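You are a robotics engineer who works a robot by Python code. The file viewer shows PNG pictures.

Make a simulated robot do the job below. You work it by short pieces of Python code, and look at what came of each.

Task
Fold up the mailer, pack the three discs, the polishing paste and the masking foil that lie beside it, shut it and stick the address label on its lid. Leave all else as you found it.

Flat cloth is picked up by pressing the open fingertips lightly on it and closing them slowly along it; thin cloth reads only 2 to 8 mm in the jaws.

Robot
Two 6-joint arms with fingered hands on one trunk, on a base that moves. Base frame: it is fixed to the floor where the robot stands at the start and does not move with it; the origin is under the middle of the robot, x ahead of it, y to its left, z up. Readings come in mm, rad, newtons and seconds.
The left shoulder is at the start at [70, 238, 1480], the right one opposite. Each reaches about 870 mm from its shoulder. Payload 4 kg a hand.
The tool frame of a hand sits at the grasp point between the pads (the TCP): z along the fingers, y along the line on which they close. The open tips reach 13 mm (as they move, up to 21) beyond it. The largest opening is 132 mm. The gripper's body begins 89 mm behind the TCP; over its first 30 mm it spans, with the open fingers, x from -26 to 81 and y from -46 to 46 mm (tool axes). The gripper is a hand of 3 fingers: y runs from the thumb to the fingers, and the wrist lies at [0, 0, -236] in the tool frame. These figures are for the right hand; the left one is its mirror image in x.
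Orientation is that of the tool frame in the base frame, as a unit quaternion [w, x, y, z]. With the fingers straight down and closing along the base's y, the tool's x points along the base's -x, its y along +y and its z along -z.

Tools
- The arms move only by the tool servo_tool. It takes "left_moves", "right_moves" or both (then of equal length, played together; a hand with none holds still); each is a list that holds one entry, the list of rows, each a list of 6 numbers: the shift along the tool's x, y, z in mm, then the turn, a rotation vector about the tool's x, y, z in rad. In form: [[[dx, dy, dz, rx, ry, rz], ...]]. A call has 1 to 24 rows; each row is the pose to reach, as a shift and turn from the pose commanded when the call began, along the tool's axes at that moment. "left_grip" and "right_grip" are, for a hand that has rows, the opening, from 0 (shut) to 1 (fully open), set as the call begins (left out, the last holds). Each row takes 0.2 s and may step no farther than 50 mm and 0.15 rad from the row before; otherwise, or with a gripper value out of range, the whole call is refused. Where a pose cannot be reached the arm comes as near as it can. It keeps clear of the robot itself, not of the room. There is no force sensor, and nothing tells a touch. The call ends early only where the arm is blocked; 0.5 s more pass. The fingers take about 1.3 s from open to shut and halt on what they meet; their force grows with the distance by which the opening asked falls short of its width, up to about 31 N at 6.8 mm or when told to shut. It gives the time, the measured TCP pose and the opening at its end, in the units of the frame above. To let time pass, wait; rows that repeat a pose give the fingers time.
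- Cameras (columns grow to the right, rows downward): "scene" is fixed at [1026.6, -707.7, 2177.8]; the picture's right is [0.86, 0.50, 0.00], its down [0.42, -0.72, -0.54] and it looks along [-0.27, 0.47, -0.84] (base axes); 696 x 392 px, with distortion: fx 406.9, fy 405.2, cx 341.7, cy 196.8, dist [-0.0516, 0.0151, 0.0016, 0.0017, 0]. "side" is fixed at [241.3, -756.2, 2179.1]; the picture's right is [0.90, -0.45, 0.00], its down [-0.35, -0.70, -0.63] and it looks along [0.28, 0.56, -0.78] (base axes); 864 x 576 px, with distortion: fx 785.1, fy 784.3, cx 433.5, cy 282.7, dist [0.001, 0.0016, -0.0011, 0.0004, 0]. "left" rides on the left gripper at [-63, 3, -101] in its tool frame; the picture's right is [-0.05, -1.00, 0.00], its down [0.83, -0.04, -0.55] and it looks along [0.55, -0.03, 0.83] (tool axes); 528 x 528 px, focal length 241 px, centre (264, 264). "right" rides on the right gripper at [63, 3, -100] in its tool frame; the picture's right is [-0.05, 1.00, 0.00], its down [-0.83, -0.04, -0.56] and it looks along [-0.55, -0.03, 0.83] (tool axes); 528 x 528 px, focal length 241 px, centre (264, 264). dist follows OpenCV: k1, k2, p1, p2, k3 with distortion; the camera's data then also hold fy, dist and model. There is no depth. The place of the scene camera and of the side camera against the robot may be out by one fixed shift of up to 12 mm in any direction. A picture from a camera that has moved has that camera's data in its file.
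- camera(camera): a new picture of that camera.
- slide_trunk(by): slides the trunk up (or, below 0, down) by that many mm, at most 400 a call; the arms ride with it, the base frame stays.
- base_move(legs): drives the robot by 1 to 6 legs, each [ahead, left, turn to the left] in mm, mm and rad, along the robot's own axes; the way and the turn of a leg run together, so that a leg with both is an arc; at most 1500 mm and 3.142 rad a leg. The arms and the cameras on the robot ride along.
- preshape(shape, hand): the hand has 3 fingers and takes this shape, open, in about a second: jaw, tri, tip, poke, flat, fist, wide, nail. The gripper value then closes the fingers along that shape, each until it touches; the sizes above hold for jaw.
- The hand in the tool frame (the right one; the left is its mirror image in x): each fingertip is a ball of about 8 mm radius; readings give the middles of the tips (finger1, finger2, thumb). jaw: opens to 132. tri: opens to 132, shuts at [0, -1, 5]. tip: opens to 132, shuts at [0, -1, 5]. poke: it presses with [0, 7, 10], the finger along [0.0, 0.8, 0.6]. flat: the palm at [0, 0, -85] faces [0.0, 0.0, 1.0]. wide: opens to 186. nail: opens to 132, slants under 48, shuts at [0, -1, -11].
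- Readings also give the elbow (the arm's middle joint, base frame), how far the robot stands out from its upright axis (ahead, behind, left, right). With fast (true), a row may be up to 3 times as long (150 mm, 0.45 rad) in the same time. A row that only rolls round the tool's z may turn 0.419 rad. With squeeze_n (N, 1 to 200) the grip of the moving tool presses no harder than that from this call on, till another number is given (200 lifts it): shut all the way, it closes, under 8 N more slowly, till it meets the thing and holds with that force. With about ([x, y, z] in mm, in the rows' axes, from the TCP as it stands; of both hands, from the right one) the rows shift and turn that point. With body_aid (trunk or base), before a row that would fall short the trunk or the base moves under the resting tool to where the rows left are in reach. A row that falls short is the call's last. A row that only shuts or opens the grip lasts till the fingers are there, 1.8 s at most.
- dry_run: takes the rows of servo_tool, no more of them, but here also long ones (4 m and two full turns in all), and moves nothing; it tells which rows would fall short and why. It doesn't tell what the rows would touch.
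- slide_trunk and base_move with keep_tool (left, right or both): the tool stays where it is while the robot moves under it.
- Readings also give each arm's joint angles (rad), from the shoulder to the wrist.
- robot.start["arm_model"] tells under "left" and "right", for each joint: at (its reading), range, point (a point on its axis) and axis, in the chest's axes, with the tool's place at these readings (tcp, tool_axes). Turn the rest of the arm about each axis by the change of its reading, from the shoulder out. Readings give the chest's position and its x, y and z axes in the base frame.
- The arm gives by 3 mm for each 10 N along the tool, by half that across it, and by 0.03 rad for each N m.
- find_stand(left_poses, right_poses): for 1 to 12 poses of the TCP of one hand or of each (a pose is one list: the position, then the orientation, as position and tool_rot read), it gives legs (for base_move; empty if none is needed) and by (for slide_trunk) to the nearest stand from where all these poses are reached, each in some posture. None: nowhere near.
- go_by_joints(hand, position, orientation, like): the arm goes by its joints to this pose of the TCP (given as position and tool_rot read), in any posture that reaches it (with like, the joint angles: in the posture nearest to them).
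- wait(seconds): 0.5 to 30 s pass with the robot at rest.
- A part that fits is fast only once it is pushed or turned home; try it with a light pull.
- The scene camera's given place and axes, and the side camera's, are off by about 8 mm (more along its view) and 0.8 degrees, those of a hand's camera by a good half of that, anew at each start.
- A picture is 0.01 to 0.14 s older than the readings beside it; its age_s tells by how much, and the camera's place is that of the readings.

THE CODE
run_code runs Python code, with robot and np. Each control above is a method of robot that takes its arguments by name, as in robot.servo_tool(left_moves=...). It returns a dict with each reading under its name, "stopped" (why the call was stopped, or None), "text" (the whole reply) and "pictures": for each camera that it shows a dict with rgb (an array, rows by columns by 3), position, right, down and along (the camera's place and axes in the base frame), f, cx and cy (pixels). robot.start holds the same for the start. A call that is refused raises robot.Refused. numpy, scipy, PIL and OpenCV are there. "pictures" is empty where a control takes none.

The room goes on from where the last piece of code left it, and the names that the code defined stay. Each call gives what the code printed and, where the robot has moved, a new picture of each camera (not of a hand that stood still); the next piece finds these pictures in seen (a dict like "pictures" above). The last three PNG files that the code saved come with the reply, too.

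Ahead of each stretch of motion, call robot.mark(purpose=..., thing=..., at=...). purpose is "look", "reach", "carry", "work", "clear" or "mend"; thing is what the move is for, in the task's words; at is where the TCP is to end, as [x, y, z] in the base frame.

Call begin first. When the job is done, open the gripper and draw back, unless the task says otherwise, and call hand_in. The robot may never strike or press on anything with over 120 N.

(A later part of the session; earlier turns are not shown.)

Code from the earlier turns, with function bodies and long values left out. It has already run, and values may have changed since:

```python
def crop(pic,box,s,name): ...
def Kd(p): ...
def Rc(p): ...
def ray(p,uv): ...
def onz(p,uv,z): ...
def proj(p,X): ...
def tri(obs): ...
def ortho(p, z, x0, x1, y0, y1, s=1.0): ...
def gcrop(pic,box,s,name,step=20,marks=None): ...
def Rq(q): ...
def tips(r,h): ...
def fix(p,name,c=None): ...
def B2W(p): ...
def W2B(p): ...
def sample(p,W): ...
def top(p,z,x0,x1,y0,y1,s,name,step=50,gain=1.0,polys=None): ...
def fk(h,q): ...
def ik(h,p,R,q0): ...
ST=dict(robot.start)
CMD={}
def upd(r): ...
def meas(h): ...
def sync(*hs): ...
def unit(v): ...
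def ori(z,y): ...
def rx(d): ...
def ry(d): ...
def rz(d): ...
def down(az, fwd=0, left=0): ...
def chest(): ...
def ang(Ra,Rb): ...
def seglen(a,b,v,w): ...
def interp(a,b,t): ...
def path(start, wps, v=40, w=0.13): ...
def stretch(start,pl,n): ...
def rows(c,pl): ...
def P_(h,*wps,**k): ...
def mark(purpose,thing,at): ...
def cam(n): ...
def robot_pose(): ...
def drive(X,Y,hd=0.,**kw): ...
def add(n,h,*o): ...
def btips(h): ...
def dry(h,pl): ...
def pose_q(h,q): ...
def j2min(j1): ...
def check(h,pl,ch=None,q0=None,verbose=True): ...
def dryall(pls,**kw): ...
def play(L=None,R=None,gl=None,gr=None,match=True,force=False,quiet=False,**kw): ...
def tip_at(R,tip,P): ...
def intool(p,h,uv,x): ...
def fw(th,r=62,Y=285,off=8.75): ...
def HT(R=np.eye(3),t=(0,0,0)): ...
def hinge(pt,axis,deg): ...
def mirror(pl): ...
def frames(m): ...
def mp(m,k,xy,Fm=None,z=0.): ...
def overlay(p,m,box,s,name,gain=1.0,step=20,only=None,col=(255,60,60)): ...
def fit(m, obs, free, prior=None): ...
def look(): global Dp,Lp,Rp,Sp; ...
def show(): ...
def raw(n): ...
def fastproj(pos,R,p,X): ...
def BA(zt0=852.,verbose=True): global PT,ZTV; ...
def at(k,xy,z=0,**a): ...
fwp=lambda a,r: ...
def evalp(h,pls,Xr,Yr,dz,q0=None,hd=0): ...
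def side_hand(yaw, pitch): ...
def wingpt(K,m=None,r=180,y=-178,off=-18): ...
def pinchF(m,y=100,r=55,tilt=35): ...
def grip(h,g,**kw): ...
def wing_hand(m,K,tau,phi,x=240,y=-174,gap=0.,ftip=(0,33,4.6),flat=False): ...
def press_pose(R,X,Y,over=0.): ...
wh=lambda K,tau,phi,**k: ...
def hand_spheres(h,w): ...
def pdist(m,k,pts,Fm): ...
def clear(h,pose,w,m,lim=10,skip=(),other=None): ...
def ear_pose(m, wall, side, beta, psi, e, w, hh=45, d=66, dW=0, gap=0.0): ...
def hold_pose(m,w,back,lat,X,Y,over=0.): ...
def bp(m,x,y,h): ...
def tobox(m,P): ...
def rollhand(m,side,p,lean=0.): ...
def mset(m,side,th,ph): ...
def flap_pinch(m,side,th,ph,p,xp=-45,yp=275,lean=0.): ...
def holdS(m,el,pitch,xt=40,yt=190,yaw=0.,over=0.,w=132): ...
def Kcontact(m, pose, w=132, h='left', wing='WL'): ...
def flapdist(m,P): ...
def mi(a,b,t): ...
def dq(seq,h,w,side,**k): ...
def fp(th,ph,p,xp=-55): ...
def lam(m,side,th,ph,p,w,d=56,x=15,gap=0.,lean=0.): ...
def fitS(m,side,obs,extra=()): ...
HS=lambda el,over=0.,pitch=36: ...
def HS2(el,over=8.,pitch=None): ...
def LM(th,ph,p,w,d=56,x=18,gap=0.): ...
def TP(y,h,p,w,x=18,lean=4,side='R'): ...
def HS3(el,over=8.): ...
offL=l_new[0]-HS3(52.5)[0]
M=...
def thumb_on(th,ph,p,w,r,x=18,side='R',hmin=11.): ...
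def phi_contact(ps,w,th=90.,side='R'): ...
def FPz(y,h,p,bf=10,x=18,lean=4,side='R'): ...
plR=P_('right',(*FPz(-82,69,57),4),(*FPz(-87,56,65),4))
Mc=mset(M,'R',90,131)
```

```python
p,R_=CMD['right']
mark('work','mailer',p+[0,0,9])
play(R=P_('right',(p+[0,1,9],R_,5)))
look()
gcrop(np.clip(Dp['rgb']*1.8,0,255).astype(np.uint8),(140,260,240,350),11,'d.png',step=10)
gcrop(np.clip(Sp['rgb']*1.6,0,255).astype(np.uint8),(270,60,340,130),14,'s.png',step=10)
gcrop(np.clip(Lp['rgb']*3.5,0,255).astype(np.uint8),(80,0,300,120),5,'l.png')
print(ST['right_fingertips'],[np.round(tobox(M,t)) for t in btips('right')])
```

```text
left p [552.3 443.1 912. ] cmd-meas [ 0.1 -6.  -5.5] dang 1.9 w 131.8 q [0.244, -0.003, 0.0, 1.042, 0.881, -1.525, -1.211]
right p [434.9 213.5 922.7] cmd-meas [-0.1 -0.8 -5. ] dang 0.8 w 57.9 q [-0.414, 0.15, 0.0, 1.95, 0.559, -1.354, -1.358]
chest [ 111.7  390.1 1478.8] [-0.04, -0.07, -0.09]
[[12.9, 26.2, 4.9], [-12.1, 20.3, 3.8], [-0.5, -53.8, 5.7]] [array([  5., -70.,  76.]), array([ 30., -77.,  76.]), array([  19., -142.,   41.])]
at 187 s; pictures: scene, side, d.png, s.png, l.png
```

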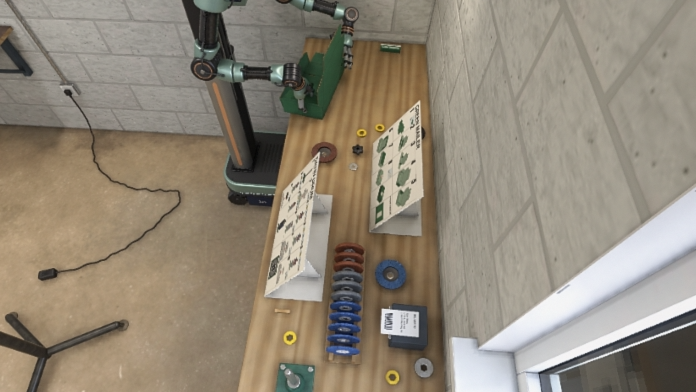

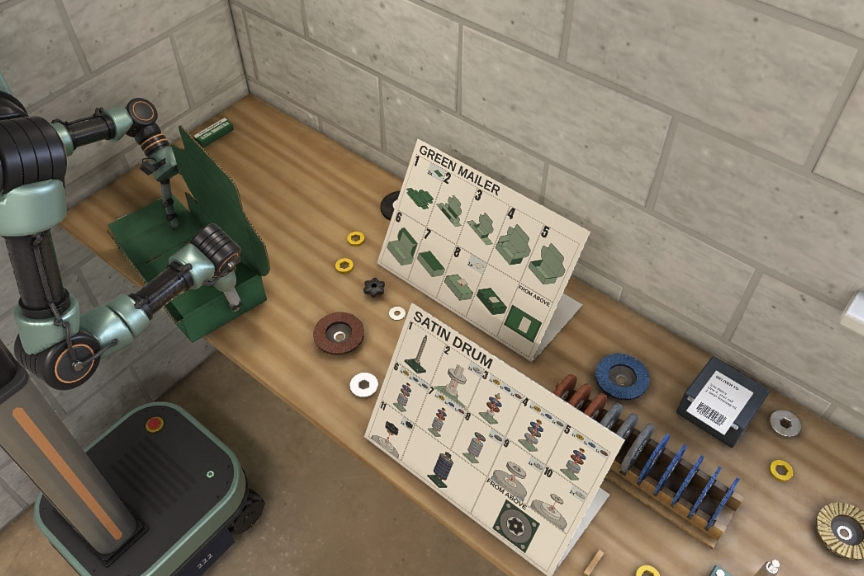

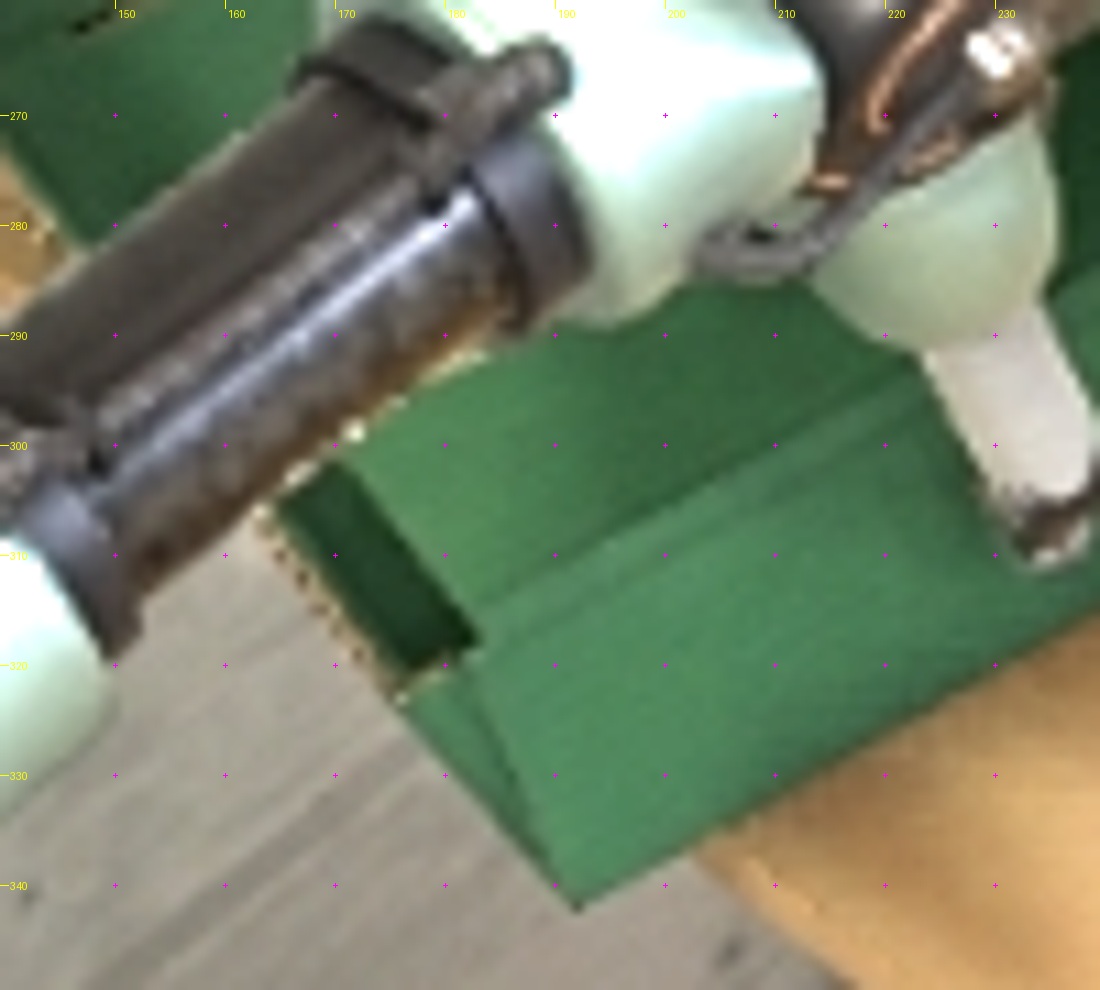

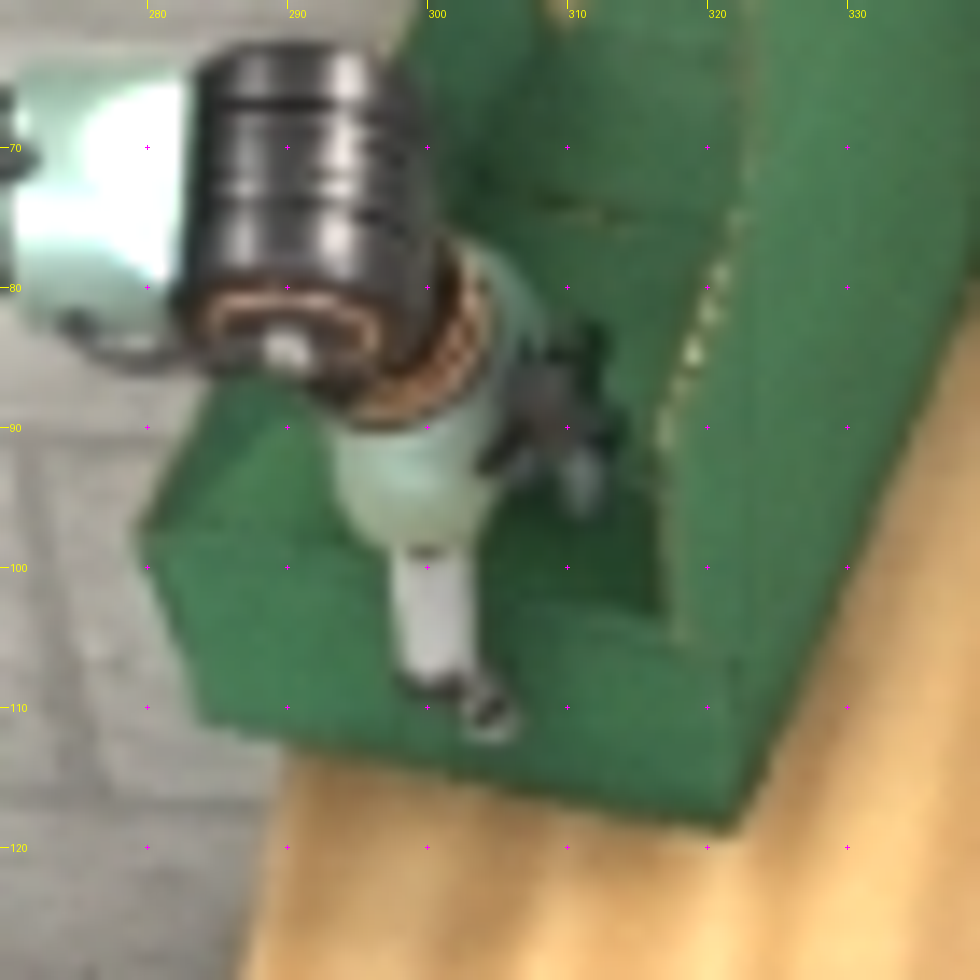

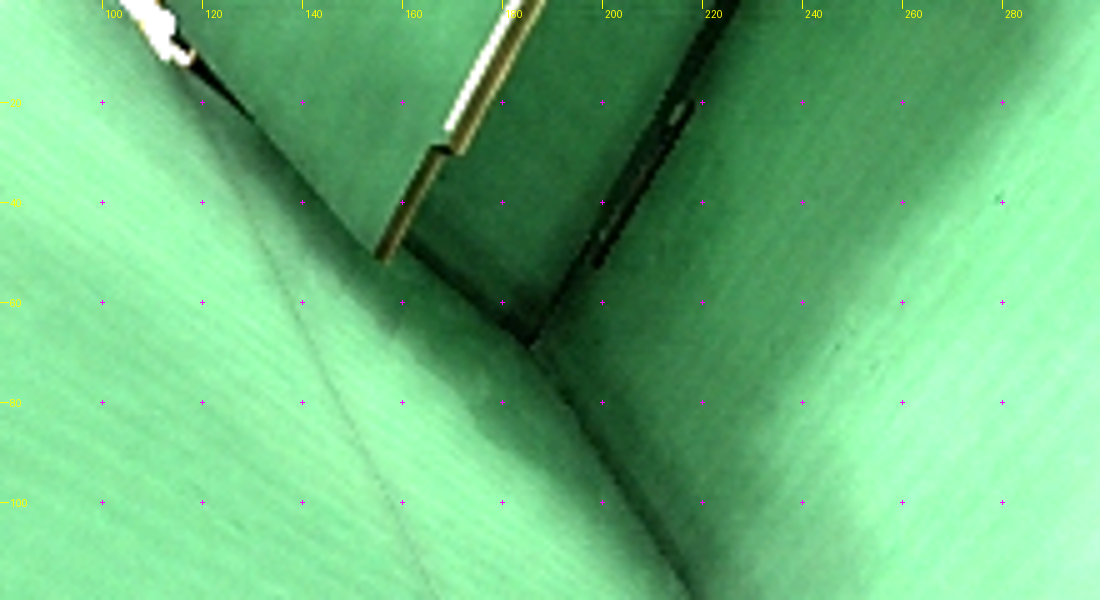

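```python
def HL(el): 
    a=HS3(el); return (a[0]+offL,a[1])
yb=rz(M['rz'])[:,1]; xb=rz(M['rz'])[:,0]
mark('work','mailer',HL(56)[0])
play(L=P_('left',(*HL(56),3)),quiet=True)
look(); 
def fitK(m):
    return m
overlay(Dp,dict(Mc,K=90),(130,100,310,380),4,'d.png',gain=1.3)
show(); print(ST['right_fingertips'],[np.round(tobox(M,t)) for t in btips('right')])
gcrop(np.clip(Lp['rgb']*2.5,0,255).astype(np.uint8),(60,0,400,420),2.5 if False else 2,'l.png')
```

```text
left p [548.8 442.2 914.6] cmd-meas [-0.7 -6.1 -5.9] dang 2.0 w 130.9 q [0.229, -0.003, 0.0, 1.066, 0.885, -1.534, -1.264]
right p [434.9 213.7 922.8] cmd-meas [-0.1 -1.1 -5.1] dang 0.8 w 57.8 q [-0.412, 0.148, 0.0, 1.95, 0.557, -1.354, -1.358]
chest [ 111.8  390.4 1479. ] [-0.05, -0.07, -0.1]
[[12.9, 26.2, 4.9], [-12.1, 20.3, 3.8], [-0.5, -53.8, 5.7]] [array([  5., -70.,  76.]), array([ 30., -76.,  76.]), array([  19., -142.,   42.])]
at 188 s; pictures: scene, left, side, d.png, l.png
```

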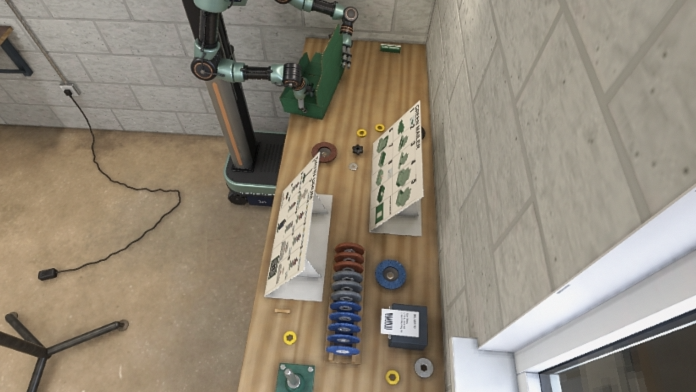

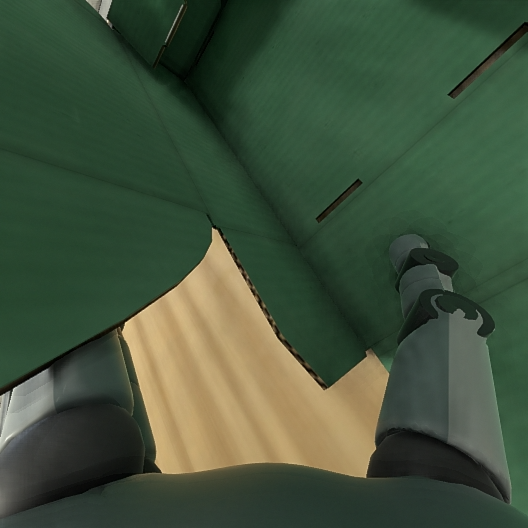

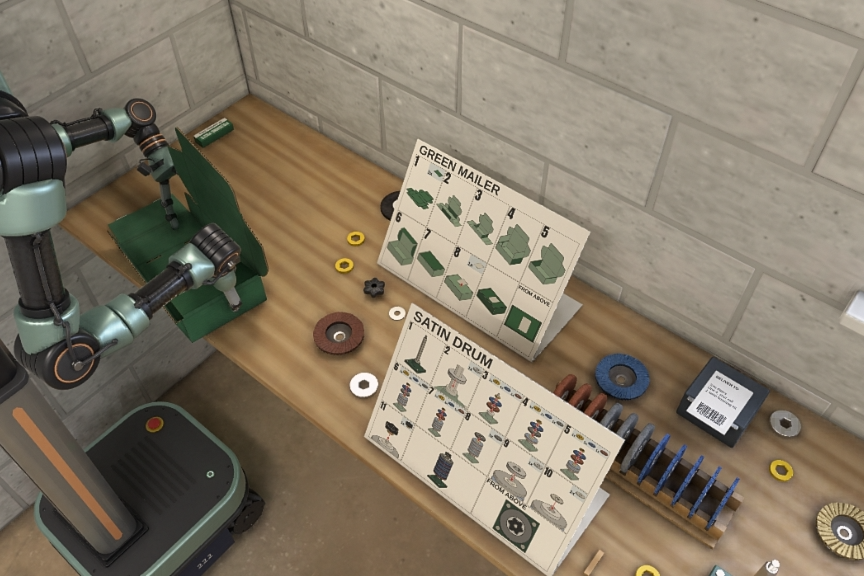

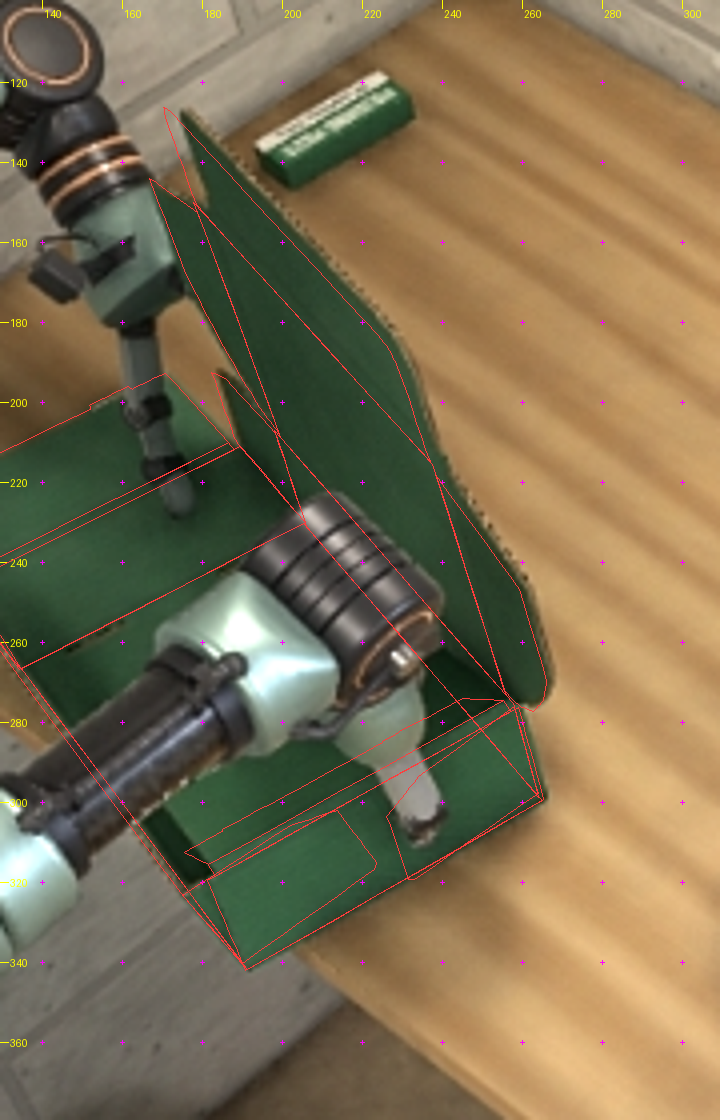

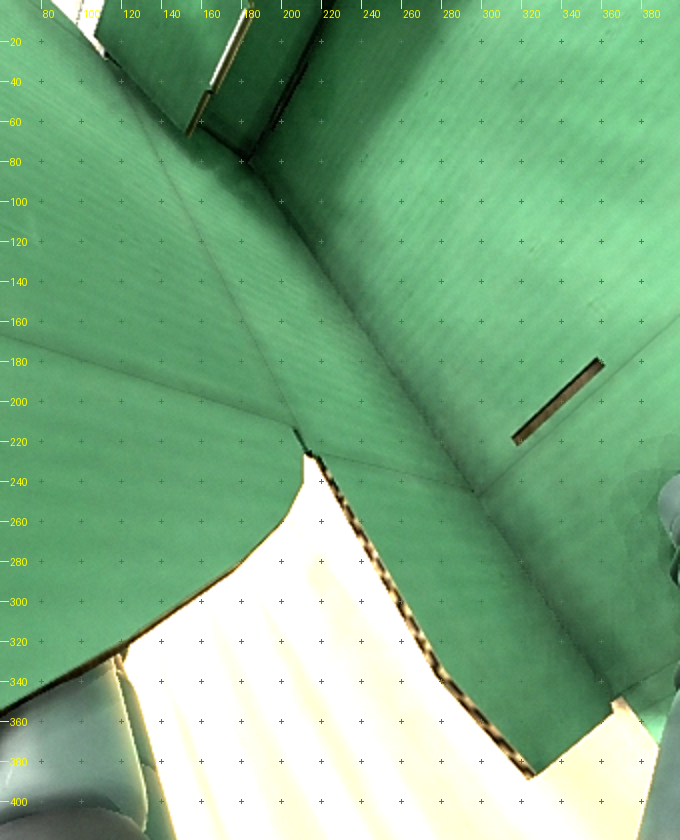

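```python
p,R_=CMD['right']
mark('work','mailer',p+yb*3.5-[0,0,1.5])
play(R=P_('right',(p+yb*3.5-[0,0,1.5],R_,2)),quiet=True); show()
mark('clear','mailer',HL(44)[0])
play(L=P_('left',(*HL(50),3),(*HL(44),5)))
look()
overlay(Dp,dict(mset(M,'R',90,110),K=89,lid=0),(130,100,310,380),4,'d.png',gain=1.3)
overlay(Lp,dict(mset(M,'R',90,110),K=89,lid=0),(0,0,528,528),2,'l.png',gain=1.8)
print(ST['right_fingertips'],[np.round(tobox(M,t)) for t in btips('right')])
```

```text
left p [548.6 442.3 914.6] cmd-meas [-0.5 -6.2 -5.9] dang 1.9 w 131.9 q [0.229, -0.003, 0.0, 1.068, 0.881, -1.534, -1.264]
right p [434.7 216.7 923.2] cmd-meas [ 0.8 -0.7 -7. ] dang 0.5 w 57.8 q [-0.407, 0.134, 0.0, 1.948, 0.541, -1.365, -1.36]
chest [ 111.5  390.  1479. ] [-0.03, -0.08, -0.1]
left p [562.4 445.4 906.7] cmd-meas [-0.2 -5.3 -6.1] dang 1.7 w 132.0 q [0.297, 0.003, 0.0, 0.946, 0.894, -1.501, -1.101]
right p [434.7 216.6 923. ] cmd-meas [ 0.9 -0.6 -6.8] dang 0.5 w 57.8 q [-0.407, 0.133, 0.0, 1.948, 0.539, -1.367, -1.36]
chest [ 111.6  389.6 1479. ] [-0.02, -0.07, -0.1]
[[12.9, 26.2, 4.9], [-11.7, 18.3, 4.1], [0.4, -55.7, 5.6]] [array([  4., -67.,  76.]), array([ 28., -75.,  75.]), array([  17., -141.,   41.])]
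at 190 s; pictures: scene, left, side, d.png, l.png
```

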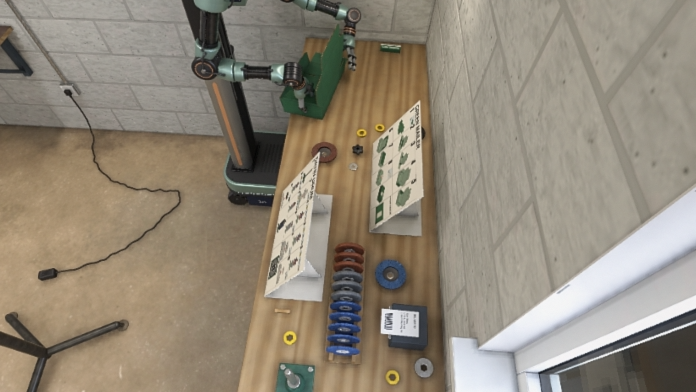

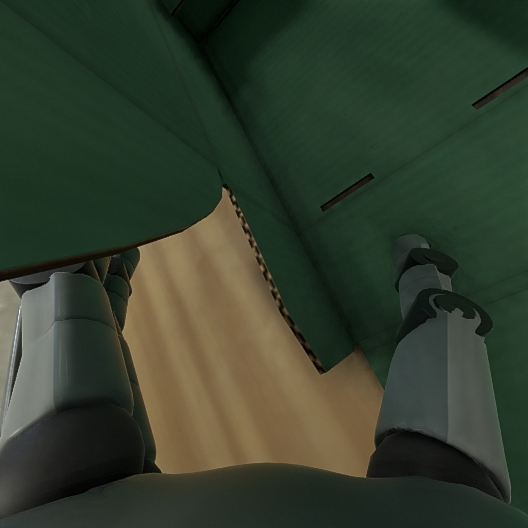

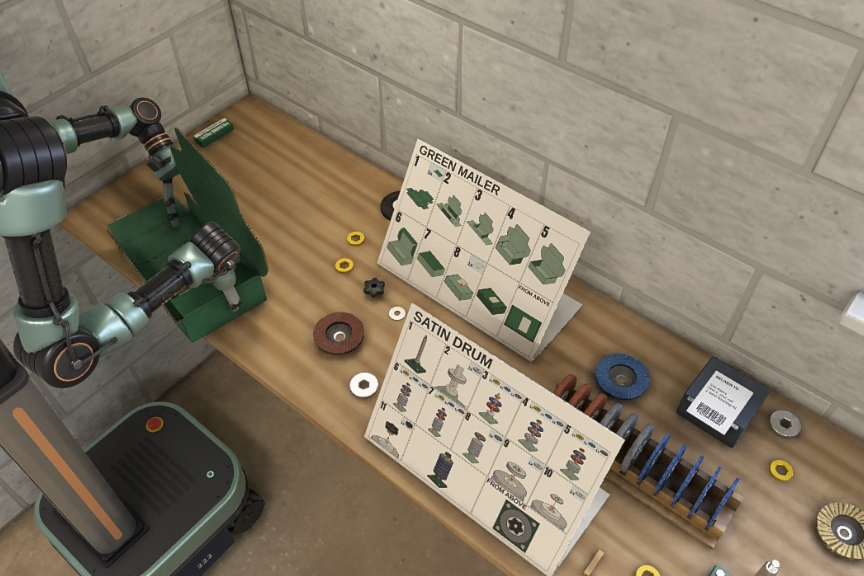

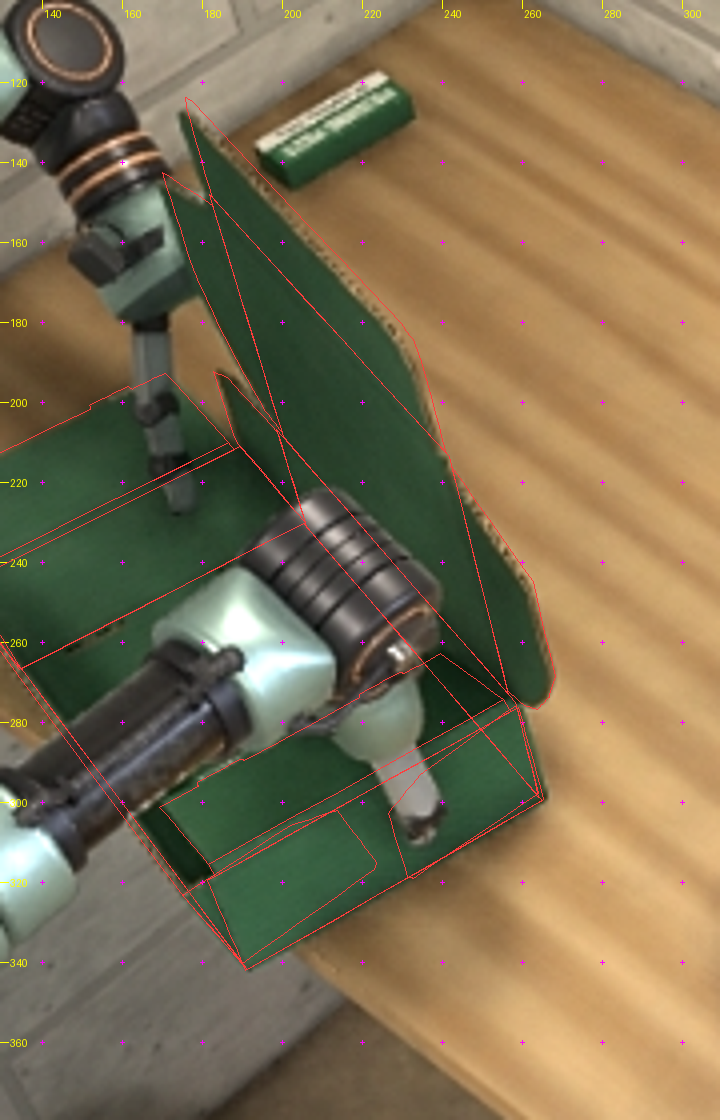

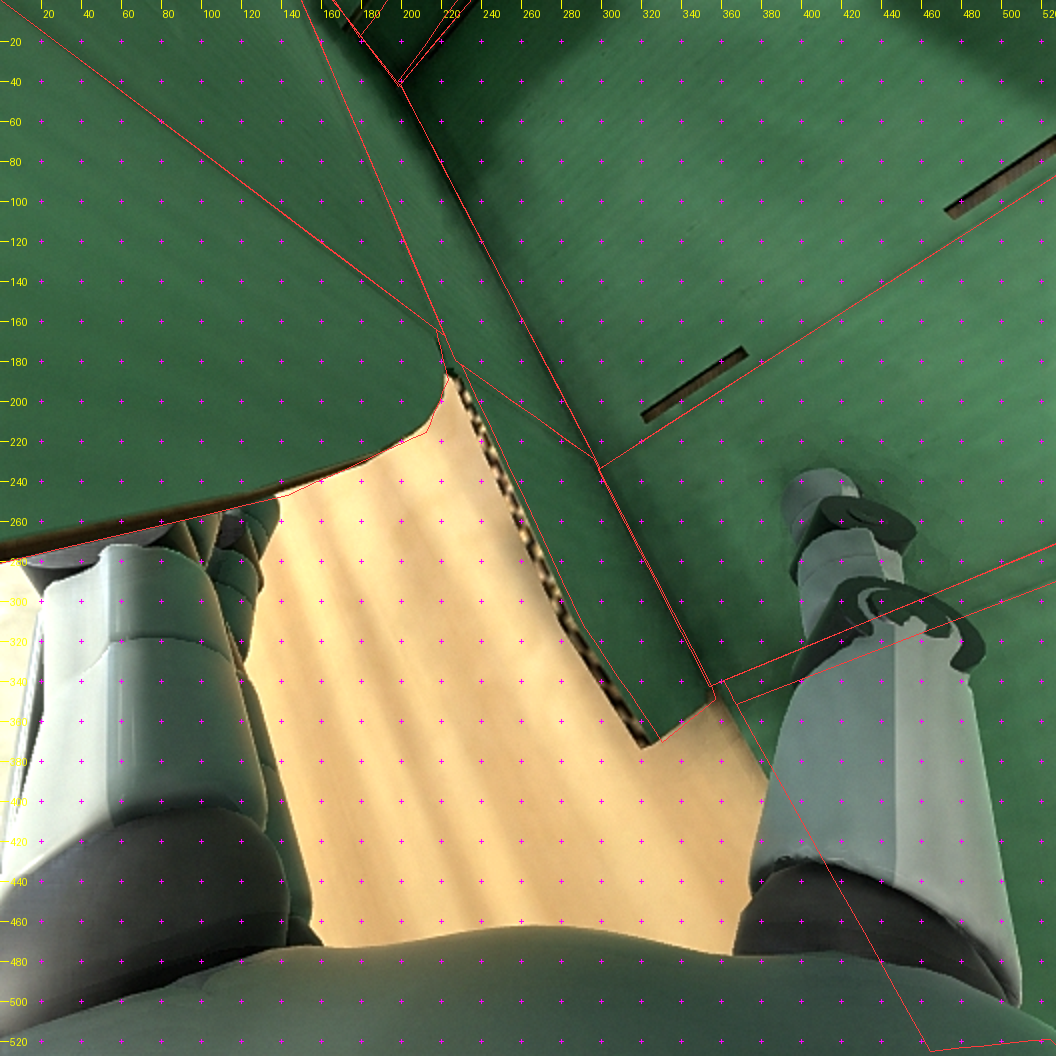

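```python
M=dict(mset(M,'R',90,110),K=88.5,lid=1.0,eKR=90,eFR=90,F=79,eFL=2)
p,R_=CMD['left']
pf=pinchF(M,84,55,48)
Ra=holdS(M,28,52,yaw=-3)[1]; Rb=holdS(M,8,58,yaw=-3)[1]
print(np.round(tobox(M,p)))
l1=P_('left',(p+[0,3,12],R_,7),(bp(M,98,190,75),interp((p,R_),(p,Ra),0.6)[1],25),(bp(M,95,232,88),Ra,25),(bp(M,30,240,105),Rb,35))
l2=path(l1[-1],[(bp(M,-70,170,125),interp((p,Rb),pf,0.7)[1],40),(pf[0]-pf[1][:,2]*62,pf[1],35),(pf[0],pf[1],22)])
check('left',l1+l2)
RO=('right',meas('right'),58)
for i,ps in enumerate(l1): print(i,np.round(tobox(M,ps[0])),clear('left',ps,132,M,12))
for i,ps in enumerate(l2): print(i,np.round(tobox(M,ps[0])),clear('left',ps,max(44,132-20*(i+1)),M,12,other=RO))
print(dryall({'left':(l1+l2)[:24]}))
```

```text
[ 96. 152.  48.]
left n 18 ikerr 0.0 margin 0.29 self 0.04 |j6|>1.43 jump 0.16 armYmax 739 armZmin 994 q [-0.45, -0.11, 0.0, 1.74, 0.76, -1.43, -0.5]
0 [ 96. 153.  54.] ['SL:ttip -0', 'bench:ttip 3']
1 [ 96. 154.  60.] ['SL:ttip 6', 'bench:ttip 9']
2 [ 97. 172.  67.] []
3 [ 98. 190.  75.] []
4 [ 96. 211.  82.] []
5 [ 95. 232.  88.] []
6 [ 73. 235.  94.] []
7 [ 52. 237.  99.] []
8 [ 30. 240. 105.] []
0 [  5. 222. 110.] []
1 [-20. 205. 115.] []
2 [-45. 187. 120.] []
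3 [-70. 170. 125.] []
4 [-89. 152. 111.] []
5 [-107.  133.   97.] []
6 [-105.  118.   84.] []
7 [-102.  102.   70.] []
8 [-100.   87.   57.] []
every row is in reach
left fingertips at the last pose, as now bent (base frame): [[228.0, 530.0, 928.0], [228.0, 545.0, 909.0], [86.0, 507.0, 891.0]]
at 190 s; pictures: scene, side
```

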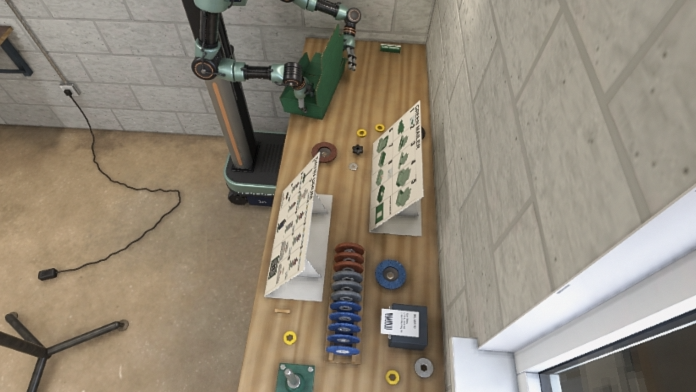

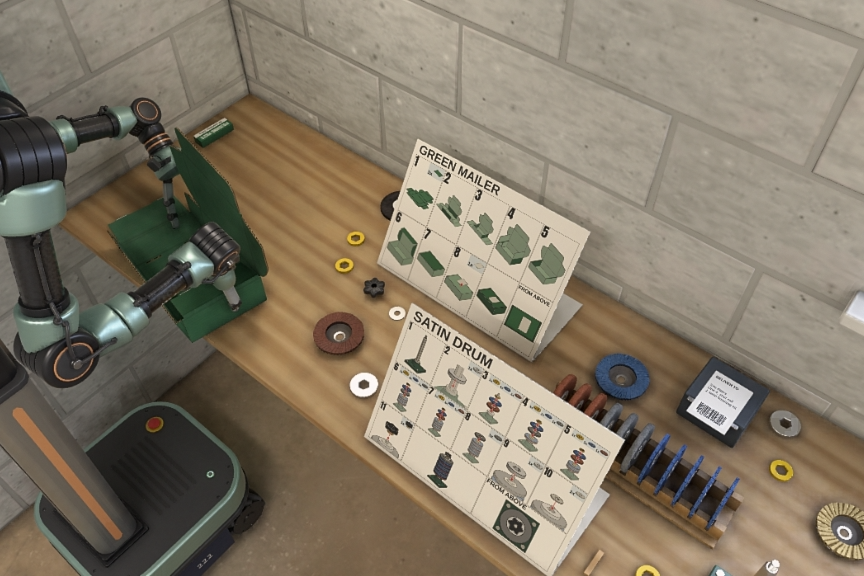

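```python
Ra=holdS(M,26,60,yaw=-3)[1]; Rb=holdS(M,8,64,yaw=-3)[1]
l1=P_('left',(p+[0,3,12],R_,7),(bp(M,100,188,72),interp((p,R_),(p,Ra),0.6)[1],25),(bp(M,92,232,82),Ra,25),(bp(M,25,236,100),Rb,35))
l2=path(l1[-1],[(bp(M,-70,170,122),interp((p,Rb),pf,0.7)[1],40),(pf[0]-pf[1][:,2]*62,pf[1],35),(pf[0],pf[1],22)])
check('left',l1+l2)
bad=False
for i,ps in enumerate(l1): print(i,np.round(tobox(M,ps[0])),clear('left',ps,132,M,12))
for i,ps in enumerate(l2): print(i,np.round(tobox(M,ps[0])),clear('left',ps,max(44,132-20*(i+1)),M,12,other=RO))
```

```text
left n 18 ikerr 0.0 margin 0.27 self 0.04 |j6|>1.43 jump 0.13 armYmax 731 armZmin 994 q [-0.45, -0.11, 0.0, 1.74, 0.76, -1.43, -0.5]
0 [ 96. 153.  54.] ['SL:ttip -0', 'bench:ttip 3']
1 [ 96. 154.  60.] ['SL:ttip 6', 'bench:ttip 9']
2 [ 97. 166.  64.] []
3 [ 99. 177.  68.] []
4 [100. 188.  72.] ['WL:cam 12']
5 [ 96. 210.  77.] []
6 [ 92. 232.  82.] []
7 [ 70. 233.  88.] []
8 [ 47. 235.  94.] []
9 [ 25. 236. 100.] []
0 [ -7. 214. 107.] []
1 [-38. 192. 115.] []
2 [-70. 170. 122.] []
3 [-89. 152. 110.] []
4 [-107.  133.   97.] []
5 [-105.  118.   84.] []
6 [-102.  102.   70.] []
7 [-100.   87.   57.] []
at 190 s; pictures: none, as the robot has not moved
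```

```python
Ra=holdS(M,26,62,yaw=-3)[1]; Rb=holdS(M,8,68,yaw=-3)[1]
l1=P_('left',(p+[0,3,12],R_,7),(bp(M,96,190,70),interp((p,R_),(p,Ra),0.6)[1],25),(bp(M,88,229,80),Ra,25),(bp(M,25,231,98),Rb,35))
l2=path(l1[-1],[(bp(M,-70,170,122),interp((p,Rb),pf,0.7)[1],40),(pf[0]-pf[1][:,2]*62,pf[1],35),(pf[0],pf[1],22)])
e,ym,_=check('left',l1+l2)
cl=[clear('left',ps,132,M,8) for ps in l1[2:]]+[clear('left',ps,max(44,132-20*(i+1)),M,8,other=RO) for i,ps in enumerate(l2)]
print(cl)
if ym<=728 and not any(cl):
    mark('reach','mailer',pf[0])
    play(L=l1,quiet=True); play(L=l2,gl=0.33,squeeze_n=200)
    look()
    overlay(Dp,M,(90,100,310,380),4,'d.png',gain=1.3)
    overlay(Lp,M,(0,0,528,528),2,'l.png',gain=1.8)
    print(ST['right_fingertips'],[np.round(tobox(M,t)) for t in btips('right')])
```

```text
left n 18 ikerr 0.0 margin 0.26 self 0.04 |j6|>1.43 jump 0.15 armYmax 726 armZmin 994 q [-0.45, -0.11, 0.0, 1.74, 0.76, -1.43, -0.5]
[[], [], [], [], [], [], [], [], [], [], [], [], [], [], [], []]
left p [356.2 416.4 908. ] cmd-meas [ 1.3 -0.   1.5] dang 0.4 w 42.2 q [-0.463, -0.105, 0.0, 1.745, 0.775, -1.421, -0.513]
right p [435.2 216.2 922.2] cmd-meas [ 0.4 -0.2 -6. ] dang 0.5 w 57.2 q [-0.407, 0.131, 0.0, 1.944, 0.538, -1.367, -1.36]
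chest [ 113.8  389.1 1479.1] [0.0, -0.03, -0.1]
[[12.9, 26.2, 4.9], [-11.7, 18.3, 4.1], [0.4, -55.7, 5.6]] [array([  4., -67.,  75.]), array([ 29., -75.,  74.]), array([  17., -141.,   40.])]
at 196 s; pictures: scene, left, side, d.png, l.png
```

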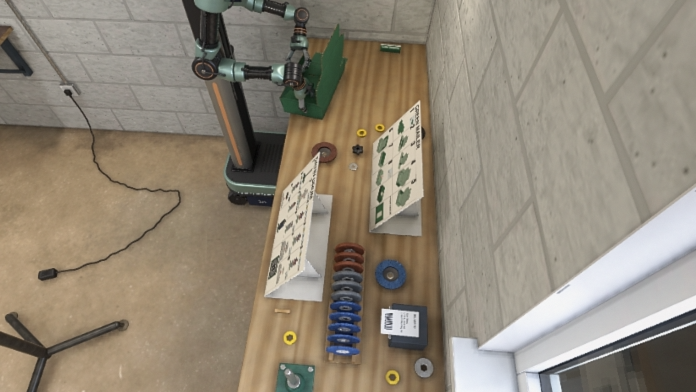

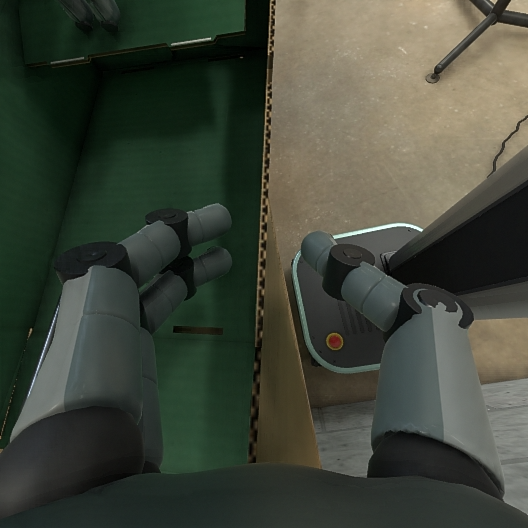

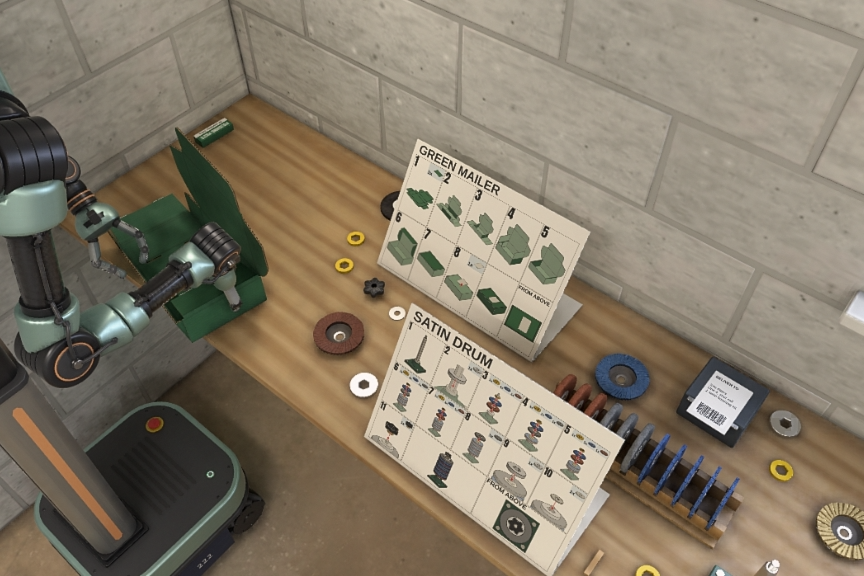

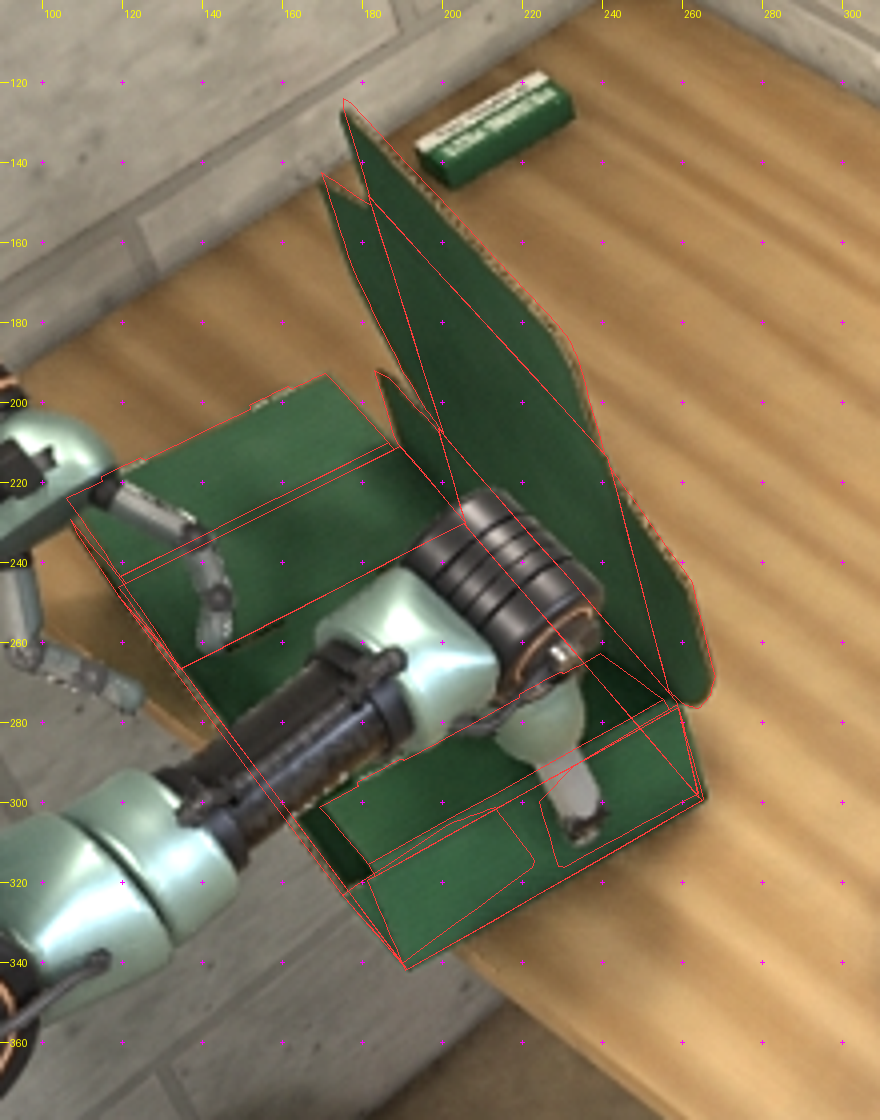

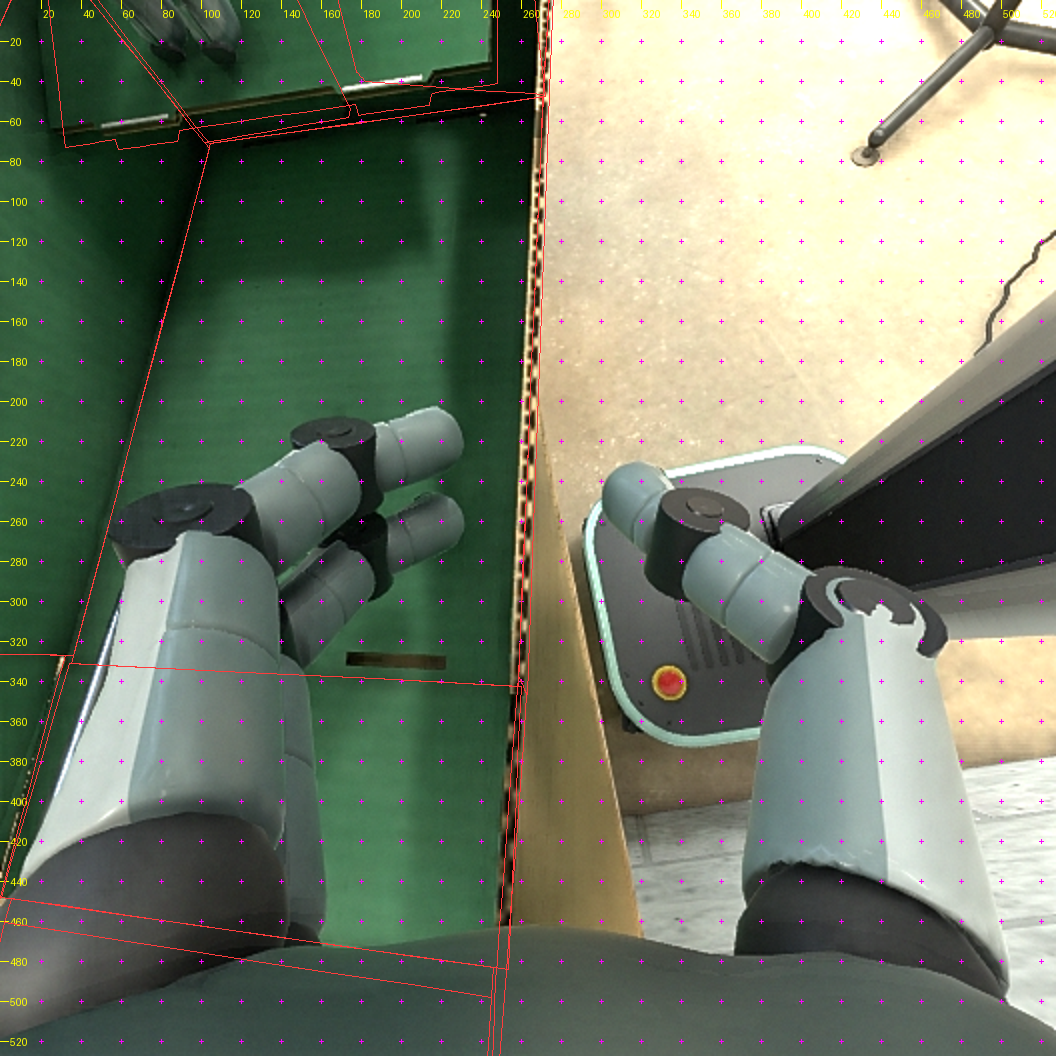

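```python
mark('work','mailer',CMD['left'][0])
grip('left',0)
p,R_=CMD['left']
plR=P_('right',(*TP(-140,42,57,129.8),4.5))
print(np.round(tobox(M,CMD['right'][0])),np.round(tobox(M,plR[-1][0])))
mark('work','mailer',plR[-1][0])
play(L=[(p-[0,0,2],R_),(p-[0,0,4],R_)],R=plR,match=False,squeeze_n=25)
print(ST['left_fingertips'],ST['right_fingertips'],[np.round(tobox(M,t)) for t in btips('right')])
look()
overlay(Dp,M,(90,100,310,380),4,'d.png',gain=1.3)
```

```text
left width 2.8 [[-11.5, 8.4, 5.3], [11.8, 9.9, 4.7], [-0.1, -4.5, 1.4]] None
[ 17. -93.  63.] [ 18. -81.  85.]
left p [355.8 419.6 906. ] cmd-meas [ 1.6 -3.1 -0.5] dang 0.4 w 2.6 q [-0.463, -0.094, 0.0, 1.742, 0.785, -1.414, -0.515]
right p [437.2 222.8 936.9] cmd-meas [1.2 5.8 1.4] dang 1.3 w 50.8 q [-0.421, 0.194, 0.0, 1.957, 0.703, -1.326, -1.363]
chest [ 114.3  387.4 1478.5] [0.06, 0.0, -0.1]
[[-11.7, 8.0, 3.7], [11.9, 8.3, 4.4], [-0.4, -6.1, 1.9]] [[11.5, 20.6, 3.8], [-12.3, 11.1, 4.0], [-0.4, -59.3, 3.9]] [array([  6., -67.,  91.]), array([ 30., -75.,  87.]), array([  19., -135.,   49.])]
at 200 s; pictures: scene, right, left, side, d.png
```

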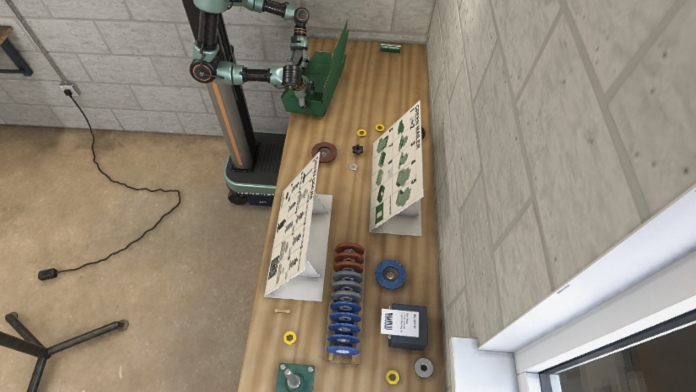

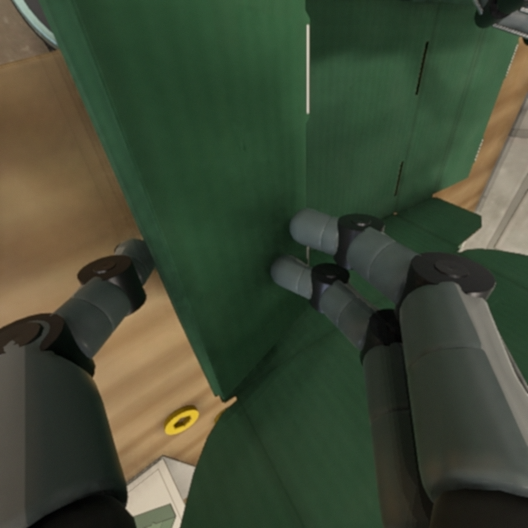

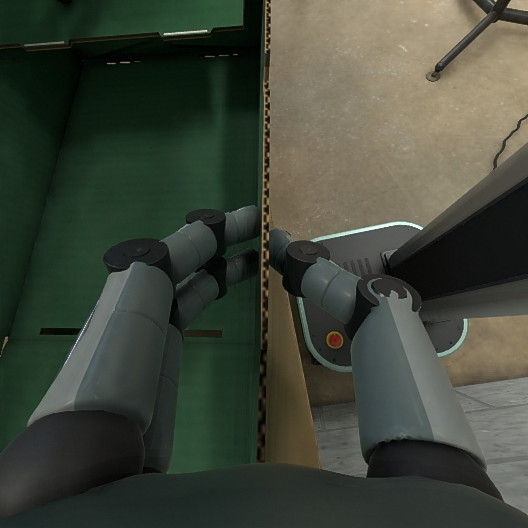

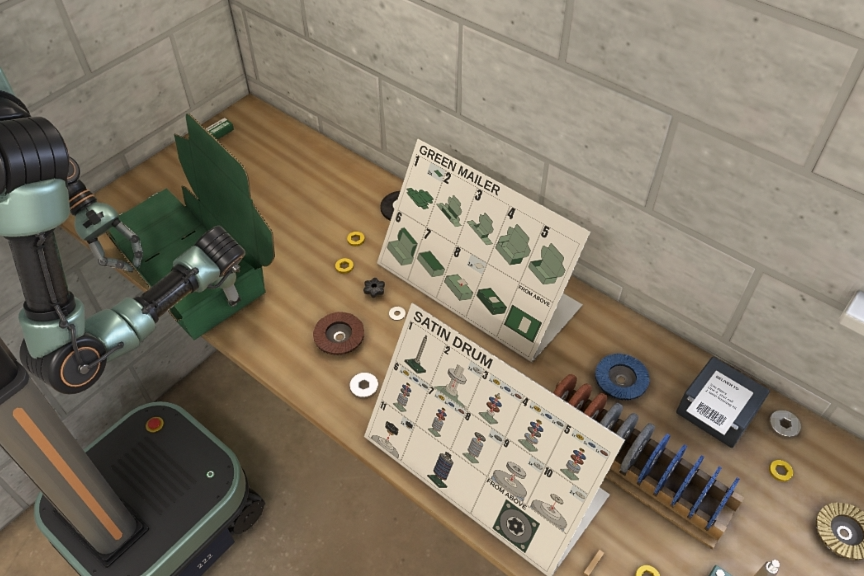

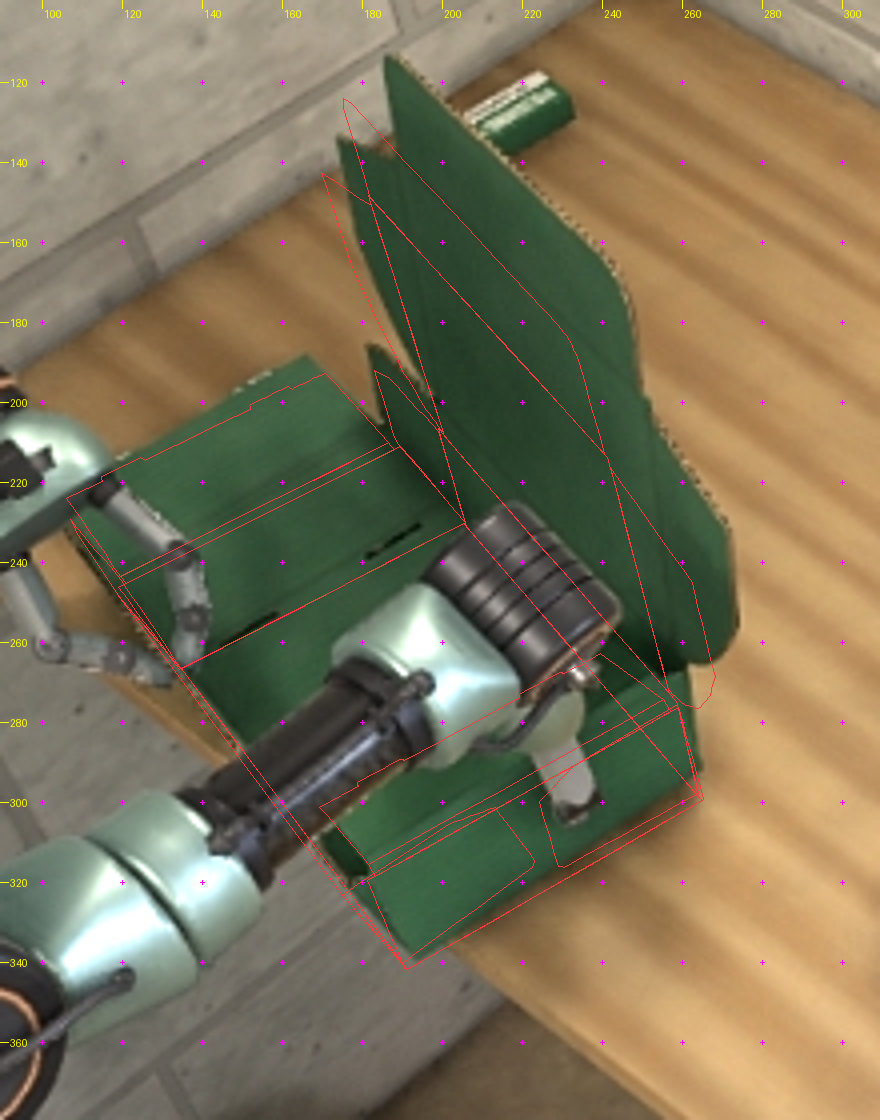

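```python
obs=[(Dp,'IL',(83,293.5),(166,188)),(Dp,'eKL',(149,214),(181,185.5)),(Dp,'WL',(312,191),(174,133.5)),(Dp,'tuck',(411,113),(187,113)),(Dp,'base',(-89.5,-133),(192.5,338)),(Dp,'base',(89.5,-133),(265,292)),(Dp,'F',(-165.5,-129.3),(177,321)),(Dp,'K',(167,-129.3),(261,266)),(Dp,'WR',(312,-191),(271,233)),
(Lp,'base',(88.5,-129.3),(84,58)),(Lp,'base',(89,131),(6,337)),(Rp,'K',(167,-129.3),(235,397)),(Rp,'eKL',(149,214),(481,215))]
Mq=fit(dict(M,K=82),obs,['x','y','z','rz','rx','ry','K','lid','F'])
overlay(Dp,Mq,(90,100,310,380),4,'d.png',gain=1.3)
overlay(Rp,Mq,(0,0,528,528),2,'r.png',gain=1.5)
overlay(Lp,Mq,(0,0,528,528),2,'l.png',gain=1.8)
print([np.round(tobox(Mq,t)) for t in btips('right')],[np.round(tobox(Mq,t)) for t in btips('left')])
print([np.round(bp(Mq,x,y,0)) for x,y in [(-88,-132),(88,-132),(88,132),(-88,132)]])
```

```text
{'x': 442.3, 'y': 317.4, 'z': 859.5, 'rz': -10.5, 'rx': 0.1, 'ry': -4.9, 'K': 81.8, 'lid': -3.9, 'F': 83.4} res [  0.4  -1.   -1.   -0.1   0.2  -1.4  -1.1  -2.5   0.3   1.4  -0.3  -0.4  -0.5  -0.8  -2.2   0.2  -0.1  -1.5  -0.5   3.9   0.9   0.1 -10.9   0.5   0.1   0.9]
[array([  8., -74.,  84.]), array([ 32., -83.,  78.]), array([  16., -142.,   42.])] [array([-92.,  74.,  62.]), array([-90.,  89.,  44.]), array([-105.,   83.,   53.])]
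[array([332., 204., 852.]), array([505., 172., 867.]), array([553., 431., 867.]), array([380., 463., 852.])]
at 200 s; pictures: d.png, r.png, l.png
```

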